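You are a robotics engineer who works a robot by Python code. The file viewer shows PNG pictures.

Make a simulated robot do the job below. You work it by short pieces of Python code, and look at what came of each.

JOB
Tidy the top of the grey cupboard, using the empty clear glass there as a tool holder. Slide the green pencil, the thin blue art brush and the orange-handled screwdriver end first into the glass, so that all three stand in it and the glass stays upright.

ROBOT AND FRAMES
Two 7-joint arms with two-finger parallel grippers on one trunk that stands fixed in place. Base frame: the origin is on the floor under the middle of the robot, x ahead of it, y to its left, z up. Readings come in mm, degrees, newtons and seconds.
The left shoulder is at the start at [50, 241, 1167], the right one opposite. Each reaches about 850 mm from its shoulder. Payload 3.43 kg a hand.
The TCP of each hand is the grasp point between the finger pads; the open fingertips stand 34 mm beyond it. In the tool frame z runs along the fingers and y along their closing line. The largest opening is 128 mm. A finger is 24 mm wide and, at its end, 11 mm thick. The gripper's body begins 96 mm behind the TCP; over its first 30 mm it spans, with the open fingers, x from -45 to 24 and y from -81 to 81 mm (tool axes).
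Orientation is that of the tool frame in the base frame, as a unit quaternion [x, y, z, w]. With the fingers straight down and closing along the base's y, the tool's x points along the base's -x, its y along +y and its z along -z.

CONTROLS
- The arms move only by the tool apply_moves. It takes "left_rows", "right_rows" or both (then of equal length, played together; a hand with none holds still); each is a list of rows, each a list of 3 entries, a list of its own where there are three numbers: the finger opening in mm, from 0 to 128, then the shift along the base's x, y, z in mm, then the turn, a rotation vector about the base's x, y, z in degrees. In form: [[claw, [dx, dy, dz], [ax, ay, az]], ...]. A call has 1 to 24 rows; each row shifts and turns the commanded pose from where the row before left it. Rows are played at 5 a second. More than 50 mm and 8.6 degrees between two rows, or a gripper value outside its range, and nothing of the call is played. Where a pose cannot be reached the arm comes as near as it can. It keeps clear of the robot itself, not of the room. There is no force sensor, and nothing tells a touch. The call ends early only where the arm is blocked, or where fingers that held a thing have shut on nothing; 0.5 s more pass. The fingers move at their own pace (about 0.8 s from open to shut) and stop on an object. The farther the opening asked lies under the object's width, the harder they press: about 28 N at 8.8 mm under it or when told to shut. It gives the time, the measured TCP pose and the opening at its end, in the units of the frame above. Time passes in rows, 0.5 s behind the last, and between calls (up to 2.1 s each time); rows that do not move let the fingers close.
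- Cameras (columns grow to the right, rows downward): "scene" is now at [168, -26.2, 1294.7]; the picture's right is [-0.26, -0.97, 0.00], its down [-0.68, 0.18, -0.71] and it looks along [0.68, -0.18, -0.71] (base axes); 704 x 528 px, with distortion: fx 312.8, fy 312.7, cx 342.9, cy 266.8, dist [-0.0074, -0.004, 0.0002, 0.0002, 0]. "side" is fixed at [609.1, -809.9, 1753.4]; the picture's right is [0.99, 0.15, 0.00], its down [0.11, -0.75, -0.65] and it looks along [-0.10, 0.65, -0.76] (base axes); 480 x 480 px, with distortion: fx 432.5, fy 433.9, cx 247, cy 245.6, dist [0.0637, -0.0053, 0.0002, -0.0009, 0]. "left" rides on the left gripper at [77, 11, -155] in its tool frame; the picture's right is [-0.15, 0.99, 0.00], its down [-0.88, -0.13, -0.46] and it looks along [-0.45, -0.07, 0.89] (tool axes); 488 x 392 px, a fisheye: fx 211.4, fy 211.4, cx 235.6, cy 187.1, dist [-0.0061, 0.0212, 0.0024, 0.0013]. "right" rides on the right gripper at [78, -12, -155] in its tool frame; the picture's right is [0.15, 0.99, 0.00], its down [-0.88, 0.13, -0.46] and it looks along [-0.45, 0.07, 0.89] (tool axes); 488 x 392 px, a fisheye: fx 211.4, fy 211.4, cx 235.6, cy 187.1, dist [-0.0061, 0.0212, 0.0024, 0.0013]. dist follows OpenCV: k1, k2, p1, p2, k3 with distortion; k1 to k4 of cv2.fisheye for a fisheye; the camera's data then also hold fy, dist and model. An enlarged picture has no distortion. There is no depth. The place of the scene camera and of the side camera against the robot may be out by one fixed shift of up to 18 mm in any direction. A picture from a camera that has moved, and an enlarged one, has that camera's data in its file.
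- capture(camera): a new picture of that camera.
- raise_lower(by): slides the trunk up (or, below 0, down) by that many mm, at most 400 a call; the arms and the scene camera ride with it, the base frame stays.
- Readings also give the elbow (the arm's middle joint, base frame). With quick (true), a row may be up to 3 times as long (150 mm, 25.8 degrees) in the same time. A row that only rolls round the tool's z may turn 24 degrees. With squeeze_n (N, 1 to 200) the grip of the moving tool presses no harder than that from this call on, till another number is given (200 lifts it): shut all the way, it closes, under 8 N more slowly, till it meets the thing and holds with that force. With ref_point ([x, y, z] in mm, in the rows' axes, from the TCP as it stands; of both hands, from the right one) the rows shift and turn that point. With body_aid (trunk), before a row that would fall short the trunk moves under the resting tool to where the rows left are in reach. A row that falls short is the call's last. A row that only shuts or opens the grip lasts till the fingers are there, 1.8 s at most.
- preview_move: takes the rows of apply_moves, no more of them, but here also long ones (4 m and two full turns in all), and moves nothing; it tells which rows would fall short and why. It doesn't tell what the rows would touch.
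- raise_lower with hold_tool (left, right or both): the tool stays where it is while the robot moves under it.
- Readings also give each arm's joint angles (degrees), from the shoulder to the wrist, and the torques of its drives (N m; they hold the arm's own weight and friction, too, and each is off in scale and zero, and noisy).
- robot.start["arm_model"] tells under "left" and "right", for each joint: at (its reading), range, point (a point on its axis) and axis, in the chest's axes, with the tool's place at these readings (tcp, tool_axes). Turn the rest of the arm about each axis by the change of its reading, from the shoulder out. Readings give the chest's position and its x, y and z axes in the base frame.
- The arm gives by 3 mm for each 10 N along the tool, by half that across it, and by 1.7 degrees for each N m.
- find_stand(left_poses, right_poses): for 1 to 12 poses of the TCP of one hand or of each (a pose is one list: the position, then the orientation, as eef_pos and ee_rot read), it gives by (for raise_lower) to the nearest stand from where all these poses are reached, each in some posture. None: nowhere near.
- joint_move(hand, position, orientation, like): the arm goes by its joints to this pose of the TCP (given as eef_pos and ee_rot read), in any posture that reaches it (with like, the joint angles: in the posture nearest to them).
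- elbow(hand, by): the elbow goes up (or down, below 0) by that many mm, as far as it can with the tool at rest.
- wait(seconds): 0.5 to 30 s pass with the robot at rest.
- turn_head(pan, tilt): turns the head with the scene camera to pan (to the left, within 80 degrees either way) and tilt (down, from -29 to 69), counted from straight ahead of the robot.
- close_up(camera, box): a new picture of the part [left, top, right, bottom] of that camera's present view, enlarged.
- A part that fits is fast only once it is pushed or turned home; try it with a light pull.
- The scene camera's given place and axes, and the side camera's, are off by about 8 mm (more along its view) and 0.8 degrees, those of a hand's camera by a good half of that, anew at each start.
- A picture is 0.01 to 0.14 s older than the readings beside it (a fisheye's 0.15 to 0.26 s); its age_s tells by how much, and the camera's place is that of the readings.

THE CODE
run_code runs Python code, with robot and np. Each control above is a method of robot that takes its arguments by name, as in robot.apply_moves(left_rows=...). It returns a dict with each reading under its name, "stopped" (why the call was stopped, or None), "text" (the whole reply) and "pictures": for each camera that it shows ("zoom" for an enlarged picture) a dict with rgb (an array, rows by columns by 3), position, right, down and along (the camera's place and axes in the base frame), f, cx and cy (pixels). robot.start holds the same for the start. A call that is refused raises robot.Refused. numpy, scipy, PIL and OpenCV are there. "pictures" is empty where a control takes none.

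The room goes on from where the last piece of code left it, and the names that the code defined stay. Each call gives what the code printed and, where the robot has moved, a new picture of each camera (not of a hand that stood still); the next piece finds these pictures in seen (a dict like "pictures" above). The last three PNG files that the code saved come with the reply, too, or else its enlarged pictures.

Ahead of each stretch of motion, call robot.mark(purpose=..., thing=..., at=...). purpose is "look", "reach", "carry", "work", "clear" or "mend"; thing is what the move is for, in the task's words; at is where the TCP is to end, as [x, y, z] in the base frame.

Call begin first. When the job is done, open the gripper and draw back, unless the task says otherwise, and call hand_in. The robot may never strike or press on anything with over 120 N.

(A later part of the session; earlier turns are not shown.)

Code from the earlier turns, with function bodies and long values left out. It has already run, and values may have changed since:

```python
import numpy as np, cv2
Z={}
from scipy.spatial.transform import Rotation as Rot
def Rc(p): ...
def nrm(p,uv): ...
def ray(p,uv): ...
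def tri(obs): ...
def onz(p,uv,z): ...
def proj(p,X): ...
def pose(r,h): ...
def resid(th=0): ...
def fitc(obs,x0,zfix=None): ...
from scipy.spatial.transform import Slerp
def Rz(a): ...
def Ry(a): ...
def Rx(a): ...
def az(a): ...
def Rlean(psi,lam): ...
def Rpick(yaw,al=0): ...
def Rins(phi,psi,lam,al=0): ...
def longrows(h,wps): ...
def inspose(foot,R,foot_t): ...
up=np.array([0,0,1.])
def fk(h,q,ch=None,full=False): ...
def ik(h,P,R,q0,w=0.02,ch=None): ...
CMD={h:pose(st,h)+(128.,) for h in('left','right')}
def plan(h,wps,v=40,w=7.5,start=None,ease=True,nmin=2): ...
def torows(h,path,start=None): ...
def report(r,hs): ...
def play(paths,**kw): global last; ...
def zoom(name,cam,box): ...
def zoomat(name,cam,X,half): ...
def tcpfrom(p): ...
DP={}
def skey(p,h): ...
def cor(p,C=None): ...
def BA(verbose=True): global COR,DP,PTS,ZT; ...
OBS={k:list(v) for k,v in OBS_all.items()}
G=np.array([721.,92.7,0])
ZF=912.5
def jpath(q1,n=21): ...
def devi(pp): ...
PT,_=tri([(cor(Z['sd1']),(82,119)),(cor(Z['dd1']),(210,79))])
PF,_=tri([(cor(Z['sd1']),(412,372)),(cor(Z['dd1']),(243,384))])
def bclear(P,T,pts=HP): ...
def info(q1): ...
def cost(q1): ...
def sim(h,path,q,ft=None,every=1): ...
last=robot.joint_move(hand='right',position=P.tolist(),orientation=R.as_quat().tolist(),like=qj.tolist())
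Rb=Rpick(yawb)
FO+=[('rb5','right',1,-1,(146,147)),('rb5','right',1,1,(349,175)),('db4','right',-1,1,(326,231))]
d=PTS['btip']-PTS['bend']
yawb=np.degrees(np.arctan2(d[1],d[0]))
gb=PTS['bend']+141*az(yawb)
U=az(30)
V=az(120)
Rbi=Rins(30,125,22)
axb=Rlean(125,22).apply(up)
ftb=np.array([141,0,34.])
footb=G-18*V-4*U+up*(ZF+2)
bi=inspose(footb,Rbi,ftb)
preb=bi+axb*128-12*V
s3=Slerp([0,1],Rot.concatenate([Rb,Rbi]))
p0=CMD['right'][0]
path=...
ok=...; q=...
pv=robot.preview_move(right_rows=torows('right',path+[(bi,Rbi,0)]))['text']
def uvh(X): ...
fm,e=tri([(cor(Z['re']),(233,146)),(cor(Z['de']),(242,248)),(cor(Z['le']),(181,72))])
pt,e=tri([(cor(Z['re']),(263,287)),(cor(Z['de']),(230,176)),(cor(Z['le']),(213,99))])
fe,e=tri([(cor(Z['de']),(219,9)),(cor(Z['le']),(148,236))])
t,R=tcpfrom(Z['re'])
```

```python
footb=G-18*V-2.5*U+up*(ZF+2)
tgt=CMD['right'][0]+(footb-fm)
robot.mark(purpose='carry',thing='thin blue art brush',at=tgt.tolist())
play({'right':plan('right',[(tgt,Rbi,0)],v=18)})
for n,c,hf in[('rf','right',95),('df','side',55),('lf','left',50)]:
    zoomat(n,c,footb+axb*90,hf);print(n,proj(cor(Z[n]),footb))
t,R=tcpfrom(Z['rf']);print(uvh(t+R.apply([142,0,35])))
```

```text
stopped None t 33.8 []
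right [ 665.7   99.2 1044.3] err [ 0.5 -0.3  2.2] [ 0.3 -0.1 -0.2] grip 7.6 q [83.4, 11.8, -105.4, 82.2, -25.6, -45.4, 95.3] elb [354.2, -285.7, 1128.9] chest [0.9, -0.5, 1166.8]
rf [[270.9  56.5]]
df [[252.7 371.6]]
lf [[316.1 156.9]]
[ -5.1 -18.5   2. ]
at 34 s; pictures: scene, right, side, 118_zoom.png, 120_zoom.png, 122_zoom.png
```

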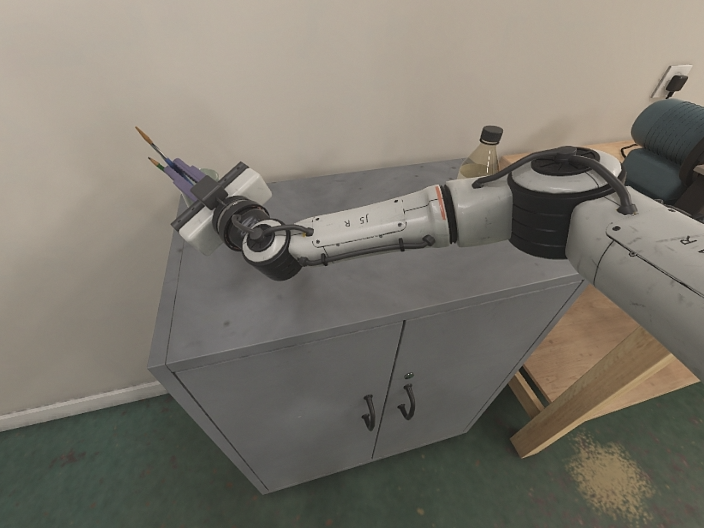

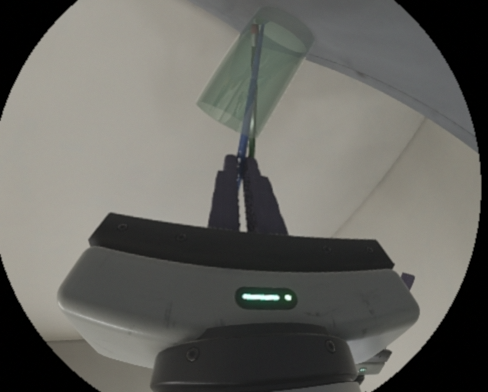

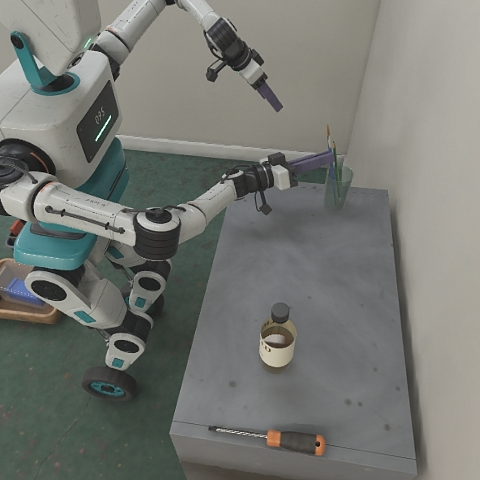

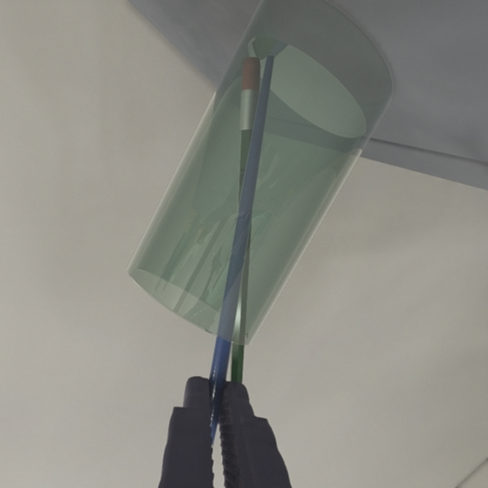

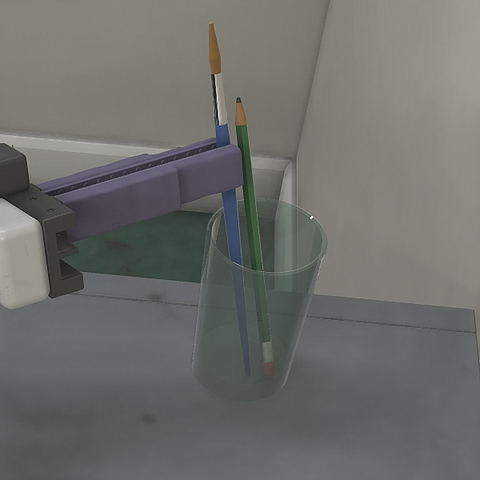

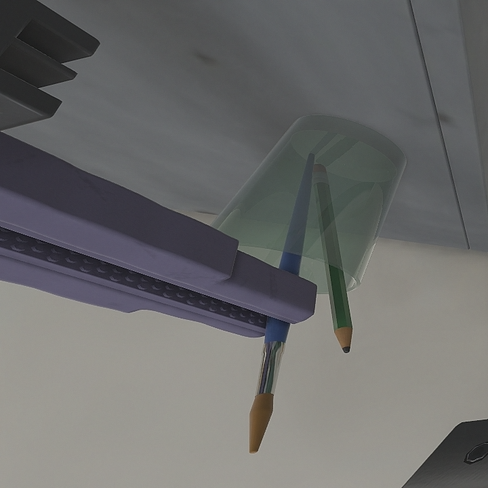

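```python
p1=CMD['right'][0]-axb*1.0
robot.mark(purpose='clear',thing='thin blue art brush',at=(p1-Rbi.apply([0,0,45])).tolist())
play({'right':[(p1,Rbi,16.),(p1,Rbi,28.),(p1,Rbi,40.),(p1,Rbi,52.)]})
for n,c,hf in[('rg','right',95),('dg2','side',55),('lg','left',50)]:
    zoomat(n,c,footb+axb*100,hf)
```

```text
stopped None t 35.5 []
right [ 666.2   99.8 1042.5] err [0.8 0.6 1.3] [ 0.2 -0.  -0. ] grip 51.7 q [83.1, 11.8, -105.3, 82.0, -25.8, -45.2, 95.4] elb [353.6, -288.3, 1126.0] chest [1.1, -0.6, 1166.9]
at 36 s; pictures: scene, right, side, 126_zoom.png, 128_zoom.png, 130_zoom.png
```

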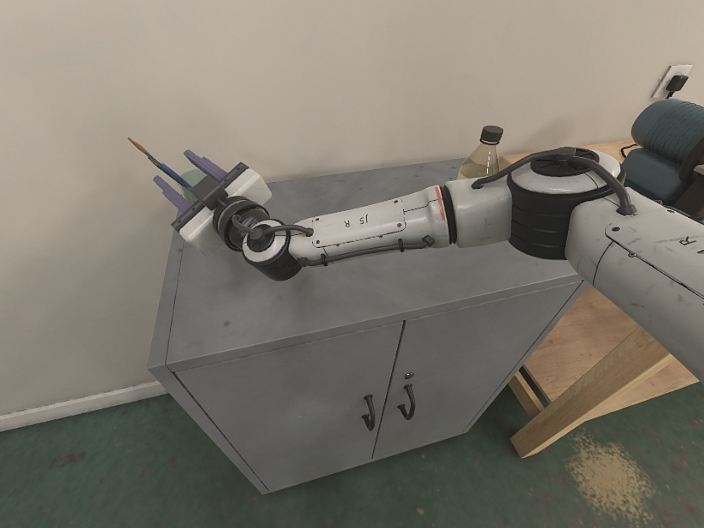

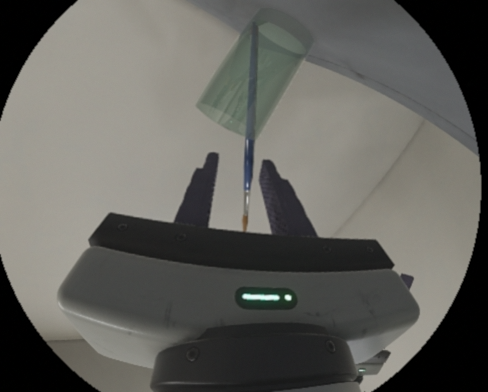

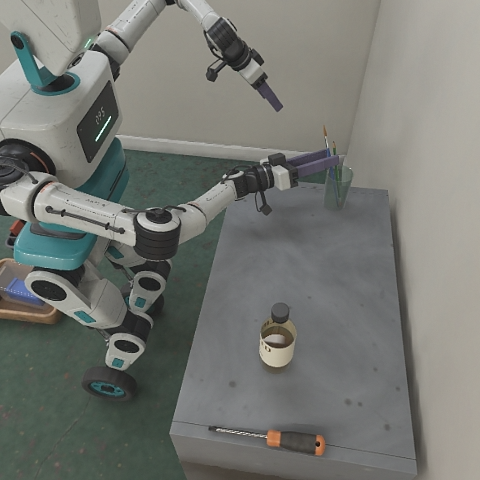

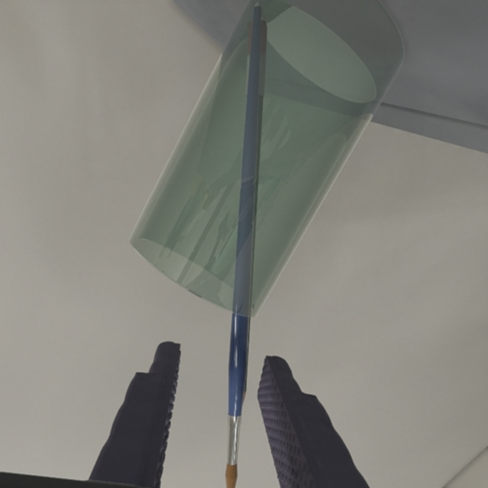

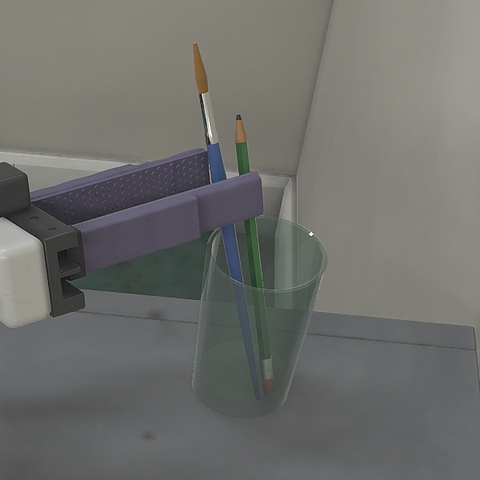

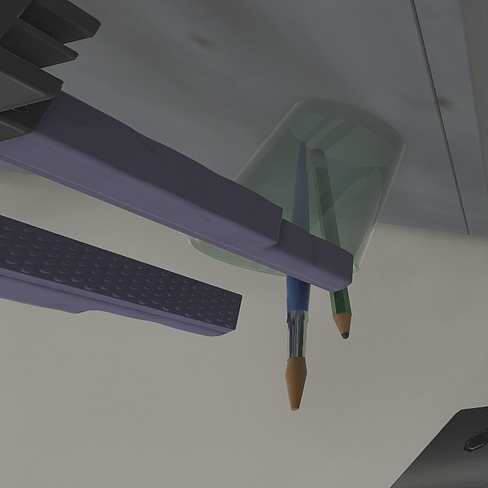

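```python
zoom('ds2','side',[200,345,335,480])
def boxpts(x0,x1,y0,y1,z0,z1,s=12):
    g=np.meshgrid(*[np.linspace(a,b,max(2,int(abs(b-a)/s)+1)) for a,b in((x0,x1),(y0,y1),(z0,z1))]);return np.stack([a.ravel() for a in g],1)
def handpts(g): return np.vstack([boxpts(-12,12,g/2,g/2+17,-96,34),boxpts(-12,12,-g/2-17,-g/2,-96,34),boxpts(-45,24,-81,81,-150,-96),boxpts(55,102,-35,12,-185,-140),boxpts(-45,45,-45,45,-285,-150)])
def bclear2(X):
    r=np.linalg.norm(X[:,:2]-[607.5,-400.5],axis=1)
    return min(np.hypot(np.maximum(r-32,0),np.maximum(X[:,2]-1045,0)).min(),np.hypot(np.maximum(r-18,0),np.maximum(X[:,2]-1093,0)).min())
def sim2(h,path,q,extra=None,every=1,ft=None):
    m=1e9
    for i,(p,R,g) in enumerate(path):
        q,e=ik(h,p,R,q);X=handpts(max(g,34));X=X if extra is None else np.vstack([X,extra]);X=p+R.apply(X);b=bclear2(X);m=min(m,b)
        if i%every==0 or i==len(path)-1: print(p,'' if ft is None else p+R.apply(ft),q,round(e,1),'bottle',round(b),'minz',round(X[:,2].min()))
    print('min bottle',m,len(path));return q
AL=25;Rs=Rpick(0,AL);hc=np.array([657,-558.5,916]);gs=hc-Rs.apply([0,0,25]);pres=gs-Rs.apply([0,0,50])
s4=Slerp([0,1],Rot.concatenate([Rbi,Rs]));p1=CMD['right'][0]
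path=plan('right',[(p1-Rbi.apply([0,0,32]),Rbi,52),([585,10,1050],s4(.15),55),([505,-240,1075],s4(.6),60),([500,-440,1075],s4(.85),64),([570,-552,1030],s4(.98),64),(pres,Rs,64)],v=44)
q=sim2('right',path,np.array(last['right_joint angles']))
pv=robot.preview_move(right_rows=torows('right',path+[(gs,Rs,64)]))['text'];print(pv)
```

```text
[ 646.3   89.1 1040.2]  [  83.3   14.6 -105.9   88.2  -25.4  -48.5   93.8] 0.0 bottle 312 minz 935
[ 615.3   59.3 1042.4]  [  84.9   20.9 -106.7   99.9  -21.2  -53.9   90.8] 0.0 bottle 292 minz 943
[ 591.9   23.3 1048.2]  [  88.7   26.8 -106.7  110.5  -10.4  -58.8   87.4] 0.0 bottle 273 minz 961
[ 572.8  -15.2 1053.2]  [  92.3   33.1 -106.6  118.8   -1.5  -61.5   85.4] 0.0 bottle 253 minz 979
[ 555.   -54.4 1058.5]  [  96.2   39.7 -106.3  125.6    7.6  -62.8   83.6] 0.0 bottle 229 minz 997
[ 538.8  -94.2 1063.8]  [ 100.5   46.7 -106.   130.8   17.5  -62.7   81. ] 0.0 bottle 209 minz 1017
[ 524.8 -134.9 1068.6]  [ 105.    54.2 -105.7  134.2   28.2  -61.5   76.7] 0.0 bottle 193 minz 1036
[ 513.7 -176.6 1072.5]  [ 109.3   61.7 -105.4  135.6   39.7  -60.1   70. ] 0.0 bottle 161 minz 1040
[ 506.6 -219.3 1074.7]  [ 112.7   68.8 -104.9  134.7   51.1  -59.4   61.2] 0.0 bottle 123 minz 1041
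[ 504.  -262.5 1075. ]  [ 115.    74.6 -104.4  131.7   61.2  -59.8   51.4] 0.0 bottle 86 minz 1041
[ 502.4 -305.8 1075. ]  [ 116.5   79.2 -103.7  127.6   69.7  -61.5   42. ] 0.0 bottle 54 minz 1041
[ 501.2 -349.1 1075. ]  [ 117.7   82.6 -103.   122.4   76.6  -64.3   33.3] 0.0 bottle 38 minz 1040
[ 500.4 -392.5 1075. ]  [ 118.5   84.6 -102.5  116.2   81.9  -67.6   25.5] 0.0 bottle 44 minz 1040
[ 500.  -435.8 1075. ]  [ 119.    85.3 -102.1  108.9   85.8  -71.3   18.6] 0.0 bottle 50 minz 1040
[ 508.3 -477.6 1070. ]  [ 118.5   83.7 -102.5   99.6   88.6  -73.4   12.1] 0.0 bottle 47 minz 1034
[ 527.8 -514.3 1058. ]  [ 116.5   79.7 -103.6   88.3   91.   -73.     6. ] 0.0 bottle 52 minz 1022
[ 554.3 -543.7 1040.9]  [ 112.9   73.7 -104.6   75.5   94.2  -71.4    0.1] 0.0 bottle 66 minz 1005
[ 587.4 -555.5 1016.4]  [ 107.5   66.1 -104.9   63.1   97.6  -68.5   -4.4] 0.0 bottle 66 minz 981
[ 612.7 -558.2  994.9]  [ 102.9   60.2 -104.5   53.6  100.5  -66.2   -8.1] 0.0 bottle 59 minz 959
[ 625.3 -558.5  984. ]  [ 100.5   57.  -104.1   48.4  102.1  -65.2  -10.2] 0.0 bottle 55 minz 948
min bottle 38.16123973666282 20
every row is in reach
at 36 s; pictures: scene, side, 132_zoom.png
```

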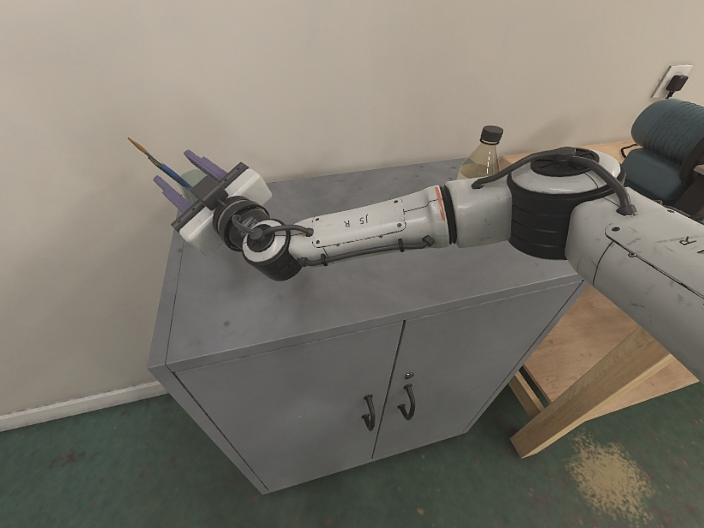

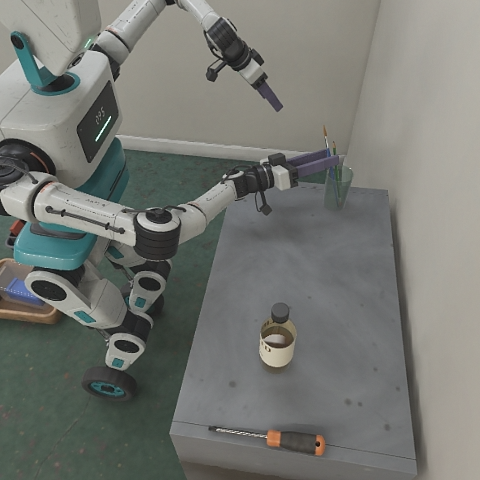

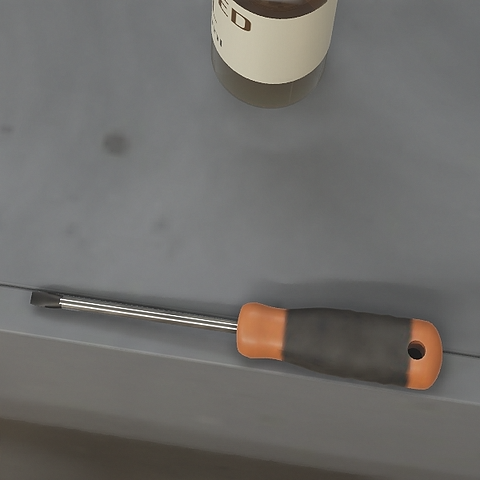

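```python
path=plan('right',[(p1-Rbi.apply([0,0,32]),Rbi,52),([585,10,1050],s4(.16),55),([502,-240,1080],s4(.68),60),([496,-440,1080],s4(.9),64),([570,-552,1032],s4(.99),64),(pres,Rs,64)],v=44)
q=sim2('right',path,np.array(last['right_joint angles']),every=50)
pv=robot.preview_move(right_rows=torows('right',path+[(gs,Rs,64)]))['text'];print(pv)
if 'every row' in pv:
    robot.mark(purpose='reach',thing='orange-handled screwdriver',at=gs.tolist())
    play({'right':path})
    zoom('rh','right',[140,30,340,250]);zoomat('sh','scene',[620,-558,930],60);zoom('sg3','scene',[110,120,280,250]);print(tcpfrom(Z['rh'])[0])
```

```text
[ 646.1   89.  1040.2]  [  83.3   14.7 -105.9   88.3  -25.4  -48.6   93.9] 0.0 bottle 312 minz 935
[ 625.3 -558.5  984. ]  [  99.4   57.1 -101.9   48.4  100.7  -65.8  -10.1] 0.0 bottle 55 minz 948
min bottle 45.20831141946405 20
every row is in reach
stopped None t 40.0 []
right [ 624.4 -560.2  986.4] err [-0.9 -1.7  2.4] [0.1 0.2 0.1] grip 64.0 q [100.6, 56.8, -103.9, 47.7, 102.2, -65.7, -10.7] elb [235.6, -490.1, 1200.5] chest [1.1, -0.6, 1166.3]
[ 624.9 -559.6  986.9]
at 40 s; pictures: scene, right, side, 137_zoom.png, 139_zoom.png, 140_zoom.png
```

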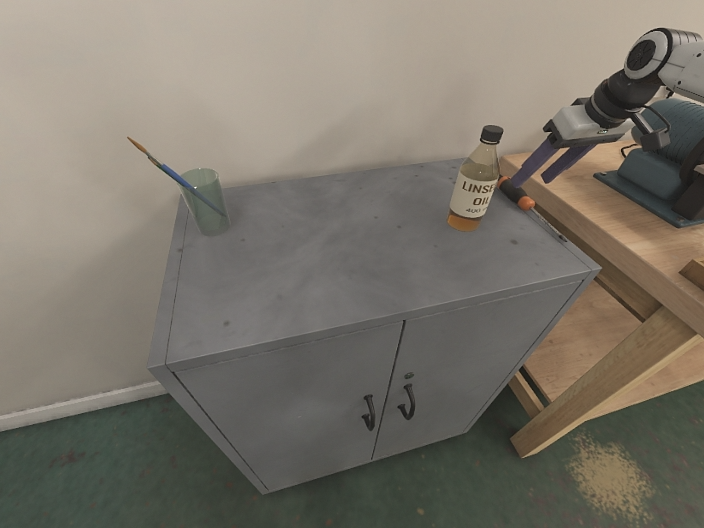

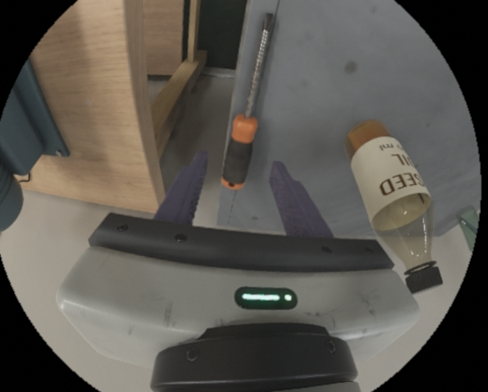

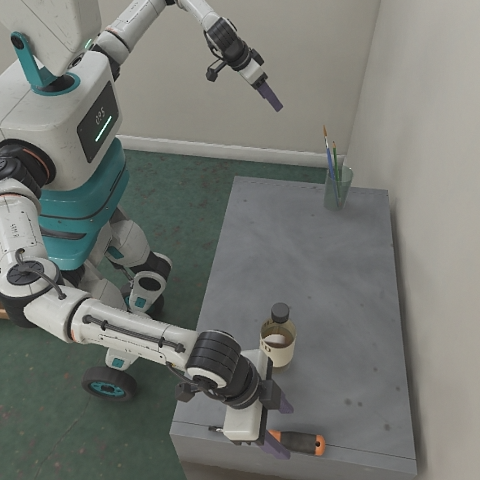

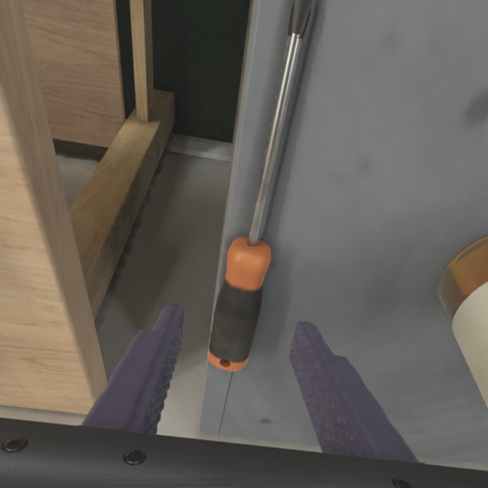

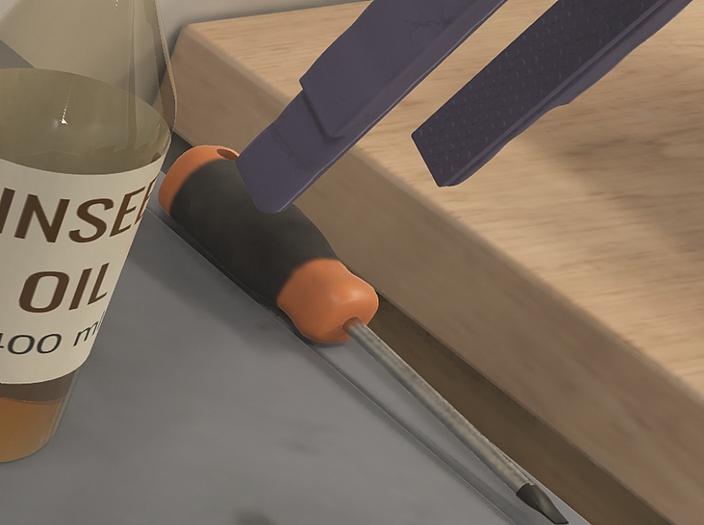

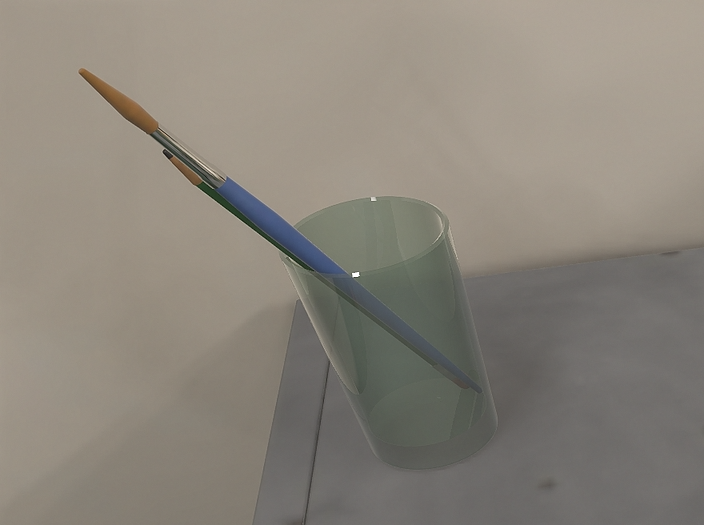

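```python
OBS['sneck']=[('rh',(254,243)),('sh',(353,324)),('ds2',(240,327))]
OBS['sblade']=[('rh',(297,37)),('sh',(525,488)),('ds2',(60,302))]
OBS['shole']=[('rh',(225,363)),('sh',(228,155)),('ds2',(416,350))]
FO+=[('sh','right',1,-1,(440,186)),('sh','right',-1,-1,(411,134)),('rh','right',1,-1,(184,306)),('rh','right',1,1,(298,322))]
BA(False)
t,R=tcpfrom(Z['rh']);t=t+DP[skey(Z['rh'],'right')][:3];print('tcp',t)
for n in('stip','sblade','sneck','shole'): print(n,PTS[n])
for a,uv in[('rh',(218,297)),('rh',(261,305)),('rh',(228,252)),('rh',(271,258)),('rh',(208,355)),('rh',(248,360)),('ds2',(340,309)),('ds2',(334,375)),('ds2',(442,357)),('ds2',(415,319)),('ds2',(409,388))]: print(a,uv,onz(cor(Z[a]),uv,915.5))
print('bench corner',tri([(cor(Z['sh']),(187,25)),(cor(Z['rh']),(95,413))]))
zoom('dg3','side',[290,115,390,215])
BT,e=tri([(cor(Z['sg3']),(80,70)),(cor(Z['dg2']),(195,44))]);BF,e2=tri([(cor(Z['sg3']),(480,390)),(cor(Z['dg2']),(258,399))]);print(uvh(BT),uvh(BF),e,e2)
```

```text
rms 0.4069875647424369 max 1.8303801874947838 w 11.466663909591642 zt 899.8707145201696 +- 0.5884169771206607
tcp [ 624.4 -560.1  986.8]
stip [ 498.1 -557.3  905.3]
sblade [ 514.9 -557.1  906.6]
sneck [ 607.5 -558.1  911.7]
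shole [ 697.8 -562.2  931.5]
rh (218, 297) [ 649.3 -574.2  915.5]
rh (261, 305) [ 651.1 -544.4  915.5]
rh (228, 252) [ 613.5 -572.   915.5]
rh (271, 258) [ 613.3 -545.9  915.5]
rh (208, 355) [ 711.2 -575.7  915.5]
rh (248, 360) [ 711.1 -543.   915.5]
ds2 (340, 309) [ 659.4 -542.4  915.5]
ds2 (334, 375) [ 658.8 -575.2  915.5]
ds2 (442, 357) [ 712.7 -558.5  915.5]
ds2 (415, 319) [ 698.3 -541.7  915.5]
ds2 (409, 388) [ 696.7 -575.9  915.5]
bench corner (array([ 899.3, -705.8,  876.4]), array([0.4, 0.4]))
[-20.8  79.8 198.5] [ -4.  -27.1   2.3] [0.5 0.5] [0.2 0.2]
at 40 s; pictures: 142_zoom.png
```

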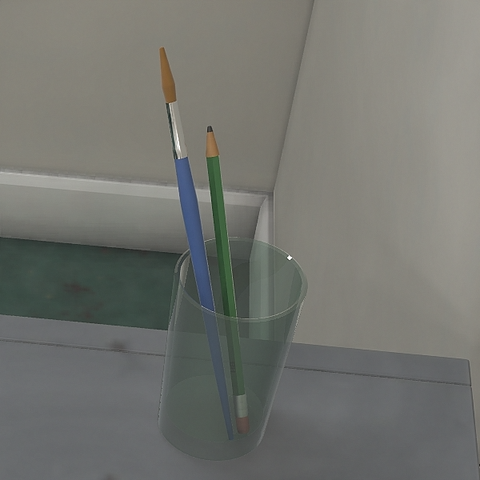

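```python
CMD['right']=(t,Rs,64.)
hc=np.array([659,-558.9,915]);Rs=Rpick(-0.6,AL);gs=hc-Rs.apply([0,0,26]);print(gs)
robot.mark(purpose='reach',thing='orange-handled screwdriver',at=gs.tolist())
play({'right':plan('right',[(gs,Rs,56)],v=16)+[(gs,Rs,42.),(gs,Rs,0.)]})
zoom('ri','right',[150,0,350,220]);zoomat('si','scene',[620,-558,920],60);print(tcpfrom(Z['ri'])[0])
```

```text
[ 648.  -558.8  938.6]
stopped None t 42.9 []
right [ 649.2 -556.8  937.4] err [ 1.2  2.  -1.2] [-0.  -0.1  0.1] grip 32.7 q [92.2, 50.2, -101.2, 37.0, 104.9, -61.2, -15.0] elb [263.7, -468.3, 1169.5] chest [1.1, -0.6, 1166.3]
[ 650.3 -556.6  937.3]
at 43 s; pictures: scene, right, side, 144_zoom.png, 146_zoom.png
```

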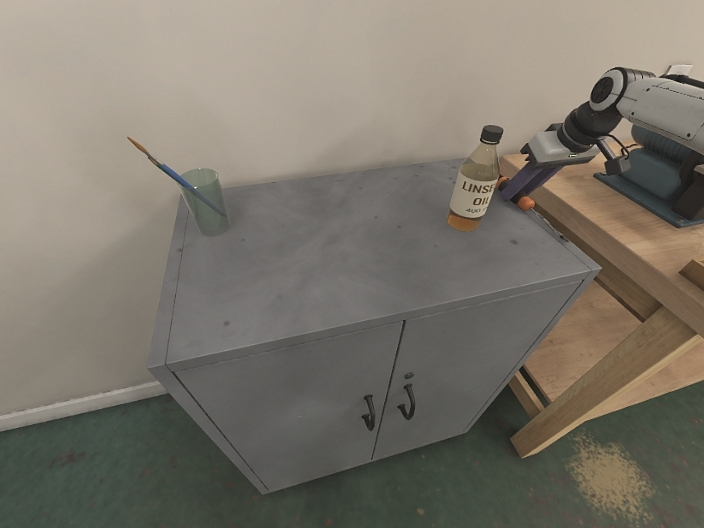

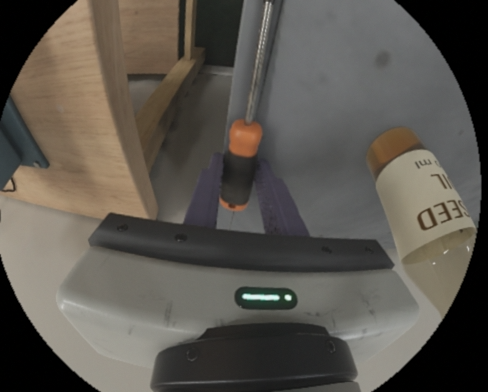

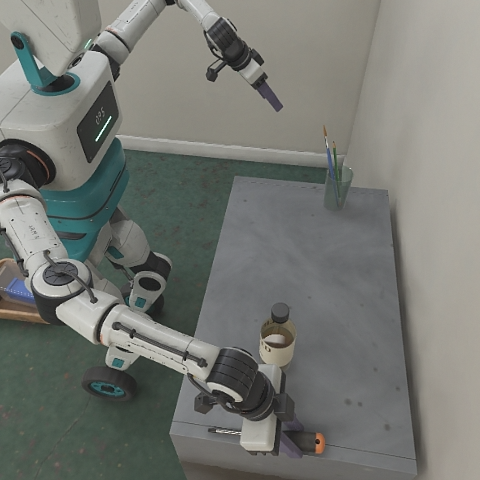

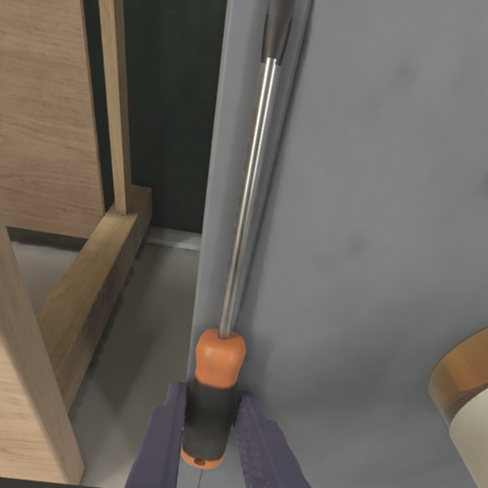

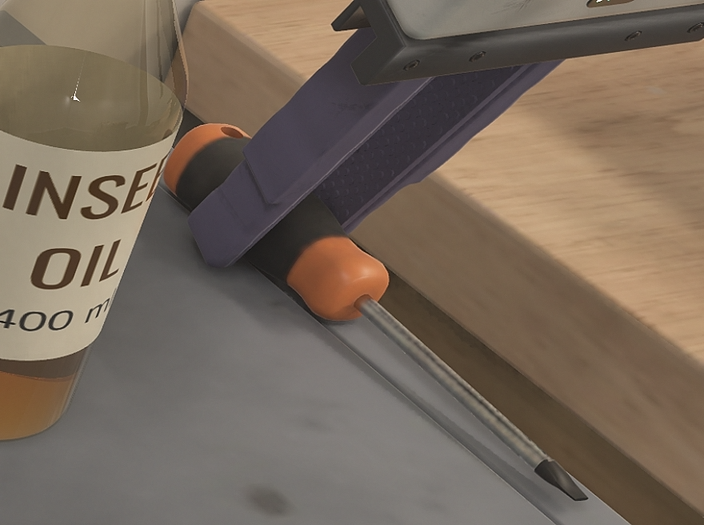

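```python
t=np.array([649.2,-557.3,937.7]);CMD['right']=(t,Rs,0.)
fts=Rs.inv().apply(np.array([498,-555.7,905.5])-t);nks=Rs.inv().apply(np.array([607,-556.8,911.7])-t);a_t=(nks-fts)/np.linalg.norm(nks-fts)
ALE=np.degrees(np.arcsin(a_t[2]));print(fts,a_t,ALE)
sdp=np.vstack([fts+a_t*s+np.array(o)*(3 if s<105 else 17) for s in np.arange(0,216,12) for o in([0,1,0],[0,-1,0],[.37,0,.93],[-.37,0,-.93])])
CHI=-40;D=az(CHI);N=az(CHI-90)
Rsi=Rins(3,CHI,23,ALE);axs=Rsi.apply(a_t);print(axs,Rlean(CHI,23).apply(up),Rsi.apply([0,0,1]))
foots=G-23.5*D+9*N+up*(ZF+1.5);si=inspose(foots,Rsi,fts)
fpre=G+6*D+16*N+up*1035;pres=inspose(fpre,Rsi,fts);print(si,pres)
s5=Slerp([0,1],Rot.concatenate([Rs,Rsi]))
path=plan('right',[(t+[-12,0,55],s5(.02),0),([585,-535,1120],s5(.14),0),([560,-400,1192],s5(.33),0),([640,-160,1205],s5(.68),0),(pres,Rsi,0)],v=40,w=7)
q=sim2('right',path+[(si,Rsi,0)],np.array(last['right_joint angles']),sdp,ft=fts)
pv=robot.preview_move(right_rows=torows('right',path[1::2]+[path[-1],(si,Rsi,0)]))['text'];print(pv)
```

```text
[150.6   0.  -34.7] [-0.9  0.   0.4] 21.744645494648154
[ 0.3 -0.3  0.9] [ 0.3 -0.3  0.9] [ 1.  -0.   0.1]
[ 720.5   60.4 1061.4] [ 738.6   36.1 1182.4]
[ 645.7 -557.3  956.6] [ 494.7 -555.6  923.5] [  94.7   51.9 -101.1   40.   103.2  -62.7  -13.2] 0.0 bottle 44 minz 913
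[ 636.8 -557.3  994. ] [ 486.5 -555.1  958.1] [  99.7   55.4 -101.3   45.8  101.1  -65.4  -10.2] 0.0 bottle 56 minz 950
[ 624.2 -555.3 1030.2] [ 474.9 -552.3  990.1] [ 104.6   59.4 -101.1   52.5   98.8  -67.9   -6.8] 0.0 bottle 65 minz 985
[ 609.1 -550.2 1065.2] [ 461.4 -546.4 1019.8] [ 109.3   63.5 -100.4   59.7   96.5  -70.2   -3. ] 0.0 bottle 83 minz 1017
[ 593.5 -542.2 1099.4] [ 448.  -537.1 1047.5] [113.5  67.4 -99.3  66.6  94.5 -72.4   0.8] 0.0 bottle 78 minz 1045
[ 580.6 -527.2 1132. ] [ 438.5 -520.4 1071.5] [117.   70.6 -97.5  73.8  92.6 -73.7   5.7] 0.0 bottle 75 minz 1069
[ 571.9 -498.3 1155.6] [ 433.3 -490.  1087.6] [119.5  72.7 -96.3  81.9  90.5 -74.   12.6] 0.0 bottle 57 minz 1085
[ 565.6 -464.8 1173.2] [ 430.7 -454.9 1098.3] [121.2  73.6 -95.4  89.4  88.4 -73.7  20.1] 0.0 bottle 54 minz 1095
[ 561.3 -428.9 1186.1] [ 430.7 -417.3 1104.3] [122.2  73.6 -94.7  96.4  85.8 -72.7  28.1] 0.0 bottle 59 minz 1102
[ 560.2 -391.1 1192.9] [ 434.9 -377.6 1103.4] [122.3  72.9 -94.4 103.1  81.9 -70.7  37. ] 0.0 bottle 63 minz 1101
[ 565.3 -353.2 1196.5] [ 446.2 -337.5 1099.2] [121.6  70.7 -94.5 108.2  76.7 -68.2  46.3] 0.0 bottle 71 minz 1097
[ 575.3 -316.2 1199.4] [ 462.7 -298.4 1094.9] [120.4  67.  -94.7 111.3  70.5 -66.2  55.6] 0.0 bottle 82 minz 1092
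[ 588.3 -280.1 1201.6] [ 482.7 -260.2 1090.6] [118.7  62.3 -95.  112.7  63.5 -65.1  64.5] 0.0 bottle 105 minz 1088
[ 603.1 -244.7 1203.3] [ 504.7 -222.6 1086.2] [116.7  56.7 -95.1 112.8  56.2 -64.9  72.9] 0.0 bottle 135 minz 1084
[ 618.7 -209.5 1204.4] [ 527.9 -185.2 1081.6] [114.6  50.7 -95.3 111.7  48.9 -65.4  80.5] 0.0 bottle 168 minz 1080
[ 634.1 -174.3 1204.9] [ 551.5 -147.8 1076.9] [112.2  44.4 -95.5 109.6  41.5 -66.6  87.3] 0.0 bottle 182 minz 1075
[ 648.8 -138.8 1204.7] [ 575.1 -110.  1071.9] [109.9  37.8 -95.8 106.5  34.4 -68.1  93.3] 0.0 bottle 202 minz 1070
[ 664.5 -103.8 1202.8] [ 600.   -72.6 1065.8] [106.7  31.1 -95.5 102.2  27.2 -69.7  97.9] 0.0 bottle 225 minz 1064
[ 681.1  -69.2 1199.5] [ 626.2  -35.8 1058.9] [104.2  24.2 -96.3  96.4  20.6 -70.3 102.2] 0.0 bottle 252 minz 1057
[ 698.6  -35.3 1195.1] [ 653.5    0.5 1051.6] [100.9  17.2 -96.2  89.   13.7 -70.4 105.4] 0.0 bottle 282 minz 1050
[ 716.8   -1.9 1189.6] [ 681.7   36.1 1043.9] [ 95.2  10.1 -92.9  79.9   5.1 -69.6 105.7] 0.0 bottle 311 minz 1043
[ 731.2   23.5 1184.9] [ 704.    63.2 1037.9] [ 92.7   4.1 -92.9  71.3  -0.4 -67.5 108.2] 0.0 bottle 333 minz 1037
[ 738.6   36.1 1182.4] [ 715.3   76.6 1035. ] [ 91.9   0.8 -93.5  66.3  -2.7 -66.2 110.1] 0.0 bottle 344 minz 1034
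[ 720.5   60.4 1061.4] [697.2 100.9 914. ] [  80.6   -4.4 -100.6   61.3  -13.5  -69.3  121.3] 0.0 bottle 341 minz 913
min bottle 43.50348767956177 24
every row is in reach
at 43 s; pictures: scene, side
```

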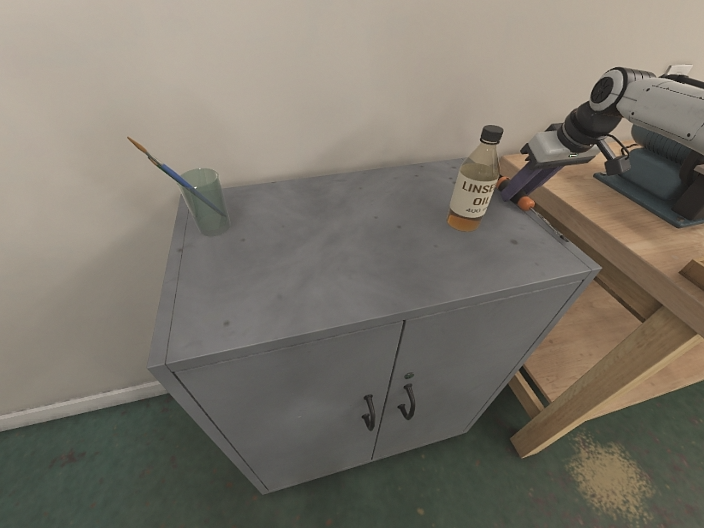

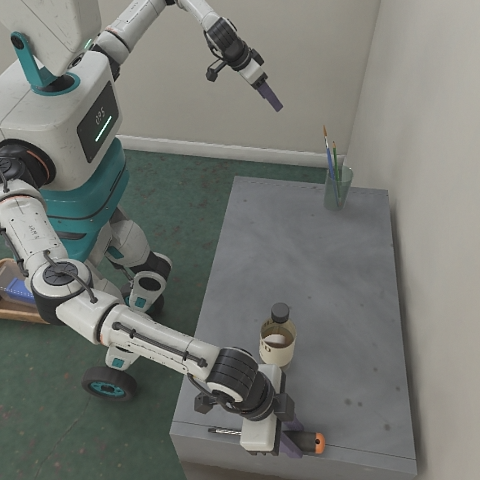

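```python
def segd(X,a,b):
    X=np.atleast_2d(X);s=np.clip((X-a)@(b-a)/((b-a)@(b-a)),0,1);return np.linalg.norm(X-a-np.outer(s,b-a),axis=1).min()
cl=min(segd(p+R.apply(handpts(60)),BF,BT) for p,R,g in path[-6:]+[(si*s+pres*(1-s),Rsi,0) for s in(.25,.5,.75,1)]);print('hand to brush',cl)
if cl>20:
    robot.mark(purpose='carry',thing='orange-handled screwdriver',at=si.tolist())
    play({'right':path})
    for n,c,hf in[('rj','right',95),('dj','side',70),('lj','left',50)]:
        zoomat(n,c,fpre+up*20,hf);print(n,proj(cor(Z[n]),[fpre,fpre+axs*109]))
```

```text
hand to brush 19.194408842806528
at 43 s; pictures: none, as the robot has not moved
```

```python
Rsi=Rins(13,CHI,23,ALE);si=inspose(foots,Rsi,fts);pres=inspose(fpre,Rsi,fts);print(si,pres,Rsi.apply([0,0,1]).round(3).tolist(),(si+Rsi.apply(handpts(60)))[:,2].min())
s5=Slerp([0,1],Rot.concatenate([Rs,Rsi]))
path=plan('right',[(t+[-12,0,55],s5(.02),0),([585,-535,1120],s5(.14),0),([560,-400,1192],s5(.33),0),([640,-160,1205],s5(.68),0),(pres,Rsi,0)],v=40,w=7)
q=sim2('right',path+[(si,Rsi,0)],np.array(last['right_joint angles']),sdp,ft=fts,every=50)
pv=robot.preview_move(right_rows=torows('right',path[1::2]+[path[-1],(si,Rsi,0)]))['text'];print(pv)
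cl=min(segd(p+R.apply(handpts(60)),BF,BT) for p,R,g in path[-6:]+[(si*s+pres*(1-s),Rsi,0) for s in(.25,.5,.75,.9,1)]);print('hand to brush',cl)
if cl>20 and 'every row' in pv:
    robot.mark(purpose='carry',thing='orange-handled screwdriver',at=si.tolist())
    play({'right':path})
    for n,c,hf in[('rj','right',95),('dj','side',70),('lj','left',50)]:
        zoomat(n,c,fpre+up*20,hf);print(n,proj(cor(Z[n]),[fpre,fpre+axs*109]))
```

```text
[ 720.9   56.5 1060.2] [ 739.    32.2 1181.2] [0.982, 0.144, 0.123] 930.4820021765481
[ 645.7 -557.3  956.5] [ 494.7 -555.6  923.4] [  94.7   51.9 -101.    40.   103.2  -62.8  -13.3] 0.0 bottle 44 minz 913
[ 720.9   56.5 1060.2] [697.2 100.9 914. ] [ 78.6   2.7 -99.1  67.3 -23.  -61.  127.7] 0.0 bottle 314 minz 913
min bottle 43.58848965717037 24
every row is in reach
hand to brush 27.188660104248534
stopped None t 48.0 []
right [ 739.6   28.4 1182.6] err [ 0.6 -3.8  1.4] [-0.   0.1  0.1] grip 32.7 q [93.7, 7.9, -98.2, 72.5, -6.6, -57.1, 120.3] elb [356.9, -262.2, 1181.6] chest [-0.2, -0.1, 1166.9]
rj [[204.5   4.6]
 [120.  379.6]]
dj [[235.3 260.6]
 [307.5 174.2]]
lj [[149.5  61.1]
 [ 64.3 167. ]]
at 48 s; pictures: scene, right, side, 153_zoom.png, 155_zoom.png, 157_zoom.png
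```

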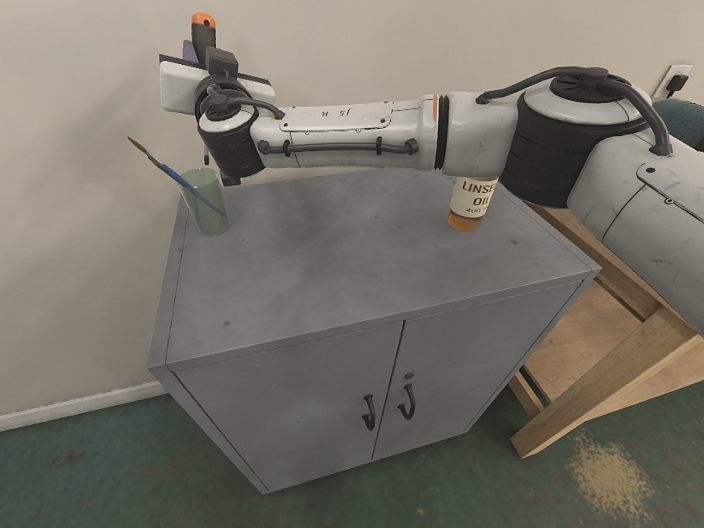

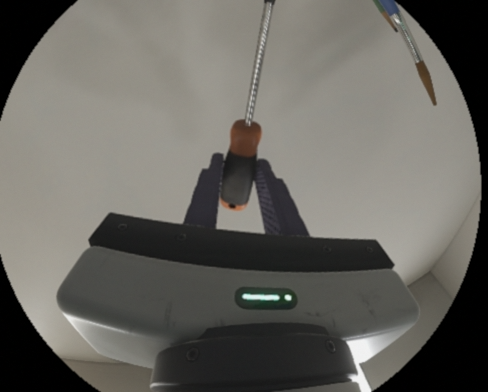

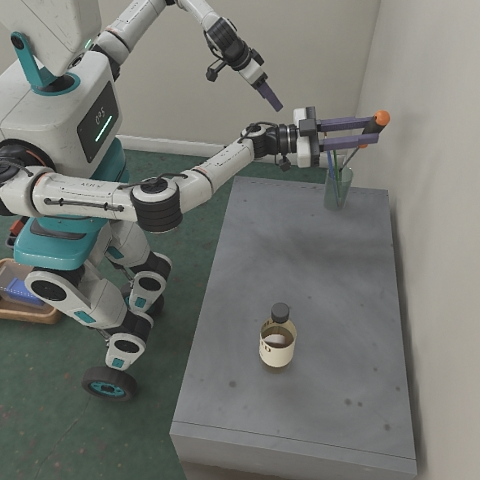

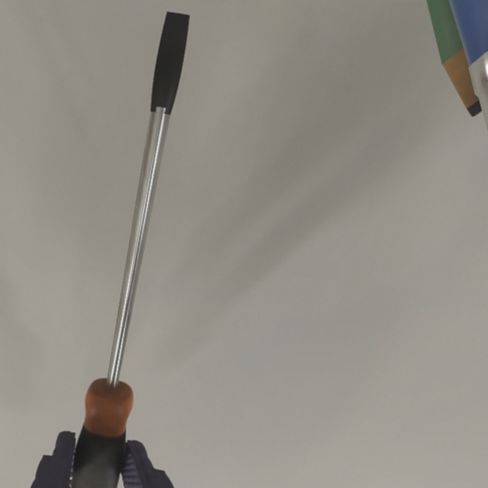

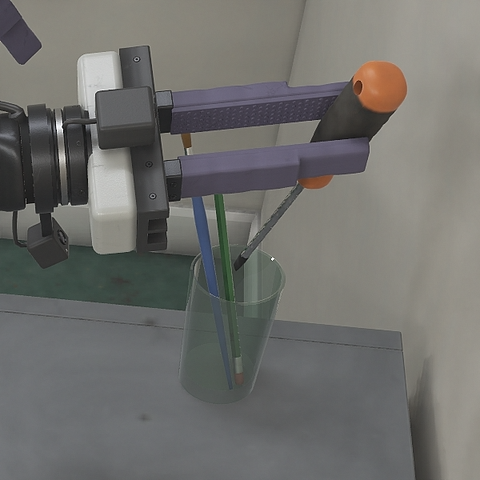

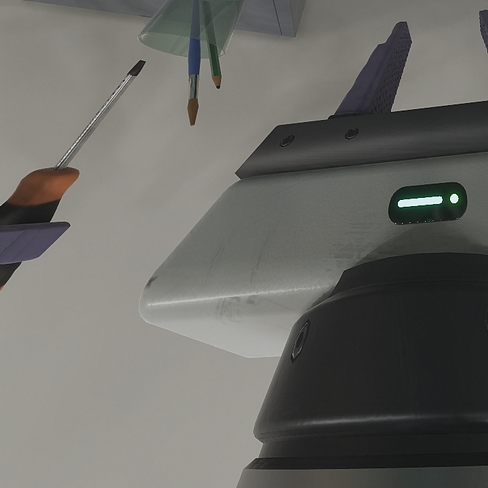

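```python
zoom('sk','scene',[140,130,290,245]);zoom('dk','side',[300,135,380,215]);zoom('lk','left',[10,120,100,240])
```

```text
at 48 s; pictures: 159_zoom.png, 160_zoom.png, 161_zoom.png
```

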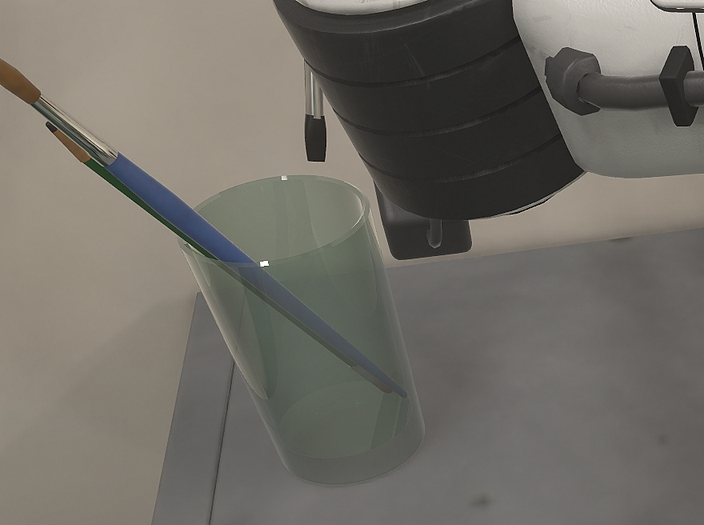

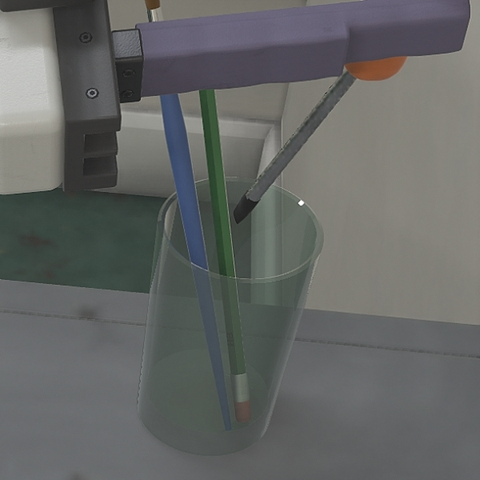

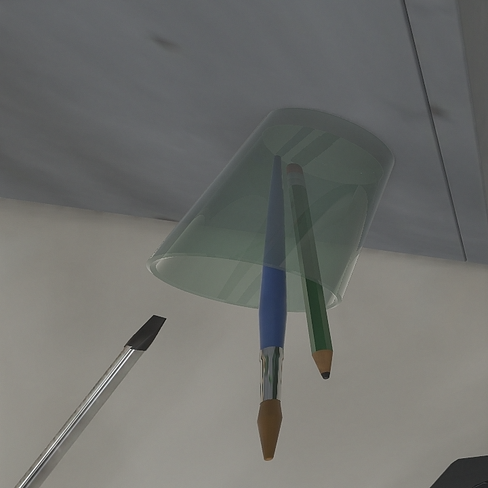

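```python
def T3(*o): 
    X,e=tri([(cor(Z[a]),uv) for a,uv in o]);print(X,e,uvh(X));return X
fm=T3(('sk',(316,161)),('dk',(236,218)),('lk',(160,317)))
bl=T3(('sk',(314,117)),('dk',(251,199)),('lk',(135,347)))
BF=T3(('sk',(405,395)),('dk',(228,429)),('lk',(277,155)))
BM=T3(('sk',(113,160)),('dg3',(181,158)),('lk',(272,347)))
PT=T3(('sk',(47,125)),('dg3',(210,127)),('lk',(327,379)))
nk=T3(('rj',(113,385)),('lj',(58,168)))
tt,R=tcpfrom(Z['rj']);print(tt+R.apply(fts),'axis',(nk-fm)/np.linalg.norm(nk-fm)*100,axs*100,np.linalg.norm(nk-fm))
rimk={'sk':[(178,236),(195,208),(235,186),(290,175),(340,180),(371,205),(355,232),(315,254),(264,267),(215,261)],'dk':[(157,220),(170,196),(285,190),(310,208),(324,238),(310,265),(280,280),(250,283),(180,260)],'lk':[(148,264),(165,254),(215,256),(250,262),(335,292),(340,304),(250,307),(200,295),(165,281)]}
print(fitc(rimk,[720,91,36,1010]))
```

```text
[ 716.1   70.4 1033.9] [0.6 0.7 1.3] [-15.4 -16.9 121.4]
[ 720.2   66.5 1048.6] [0.1 1.4 1.5] [-13.8 -22.3 136.1]
[731.1  67.5 914.2] [0.4 0.2 0.4] [ -3.8 -26.9   1.7]
[ 681.4  129.  1057.9] [0.9 0.6 0.6] [-16.2  51.2 145.4]
[ 695.3  148.2 1067.2] [0.7 0.7 1.4] [  5.5  60.9 154.7]
[ 747.9   45.5 1136.5] [0.8 0.8] [ -0.3 -54.3 224. ]
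[ 714.8   73.8 1037.1] axis [ 28.8 -22.5  93.1] [ 29.9 -25.1  92.1] 110.27773906196018
(array([ 721.4,   92.3,   35.5, 1010.2]), np.float64(2.8967043208731056))
at 48 s; pictures: none, as the robot has not moved
```

```python
pc=CMD['right'][0];fts2=Rsi.inv().apply(fm-pc);am=(nk-fm)/np.linalg.norm(nk-fm)
dv=np.cross(am,axs);Rsi2=Rot.from_rotvec(dv)*Rsi;a_t2=Rsi.inv().apply(am)
s6=Slerp([0,1],Rot.concatenate([Rsi,Rsi2]))
fmid=G-18.5*U+1*V+up*(ZF+55);fend=foots+axs*3
path=plan('right',[(inspose(fmid,s6(.6),fts2),s6(.6),0),(inspose(fend,Rsi2,fts2),Rsi2,0)],v=13)
for p,R,g in path:
    f=p+R.apply(fts2);a=R.apply(a_t2);sh=f+np.outer(np.arange(0,108,1.),a);print(uvh(f),'brush',round(segd(sh,BF,BM),1),'neck',uvh(f+a*113),round(np.linalg.norm(uvh(f+a*113)[:2]),1))
robot.mark(purpose='carry',thing='orange-handled screwdriver',at=path[-1][0].tolist())
play({'right':path})
zoom('rl','right',[170,0,390,200]);zoom('dl','side',[300,125,390,215]);zoom('ll','left',[10,120,100,240])
```

```text
[-16.  -15.4 115.3] brush 44.3 neck [ -0.5 -53.9 220.4] 53.9
[-16.9 -12.3 103. ] brush 36.1 neck [ -1.5 -51.2 208. ] 51.2
[-17.6  -9.1  90.8] brush 27.9 neck [ -2.3 -48.3 195.6] 48.4
[-18.1  -5.7  78.6] brush 20.0 neck [ -2.8 -45.3 183.3] 45.4
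[-18.4  -2.3  66.4] brush 13.2 neck [ -3.1 -42.2 171. ] 42.3
[-18.5   1.2  54.2] brush 10.0 neck [ -3.2 -39.  158.7] 39.1
[-18.3   4.9  42.1] brush 8.3 neck [ -3.1 -35.6 146.4] 35.8
[-17.9   8.9  30. ] brush 6.4 neck [ -2.7 -32.  134.3] 32.1
[-17.2  13.   18. ] brush 4.2 neck [ -2.  -28.1 122.2] 28.2
[-16.5  16.3   8.8] brush 2.3 neck [ -1.4 -25.1 112.9] 25.1
[-16.1  17.9   4.3] brush 1.4 neck [ -1.  -23.5 108.3] 23.6
stopped None t 50.7 []
right [ 723.1   56.9 1060.6] err [ 0.4 -1.1 -2.1] [-0.3  0.1  0. ] grip 32.7 q [81.3, 2.0, -102.8, 67.0, -19.3, -61.8, 130.9] elb [356.4, -233.2, 1116.4] chest [-0.4, 1.1, 1168.0]
at 51 s; pictures: scene, right, side, 163_zoom.png, 164_zoom.png, 165_zoom.png
```

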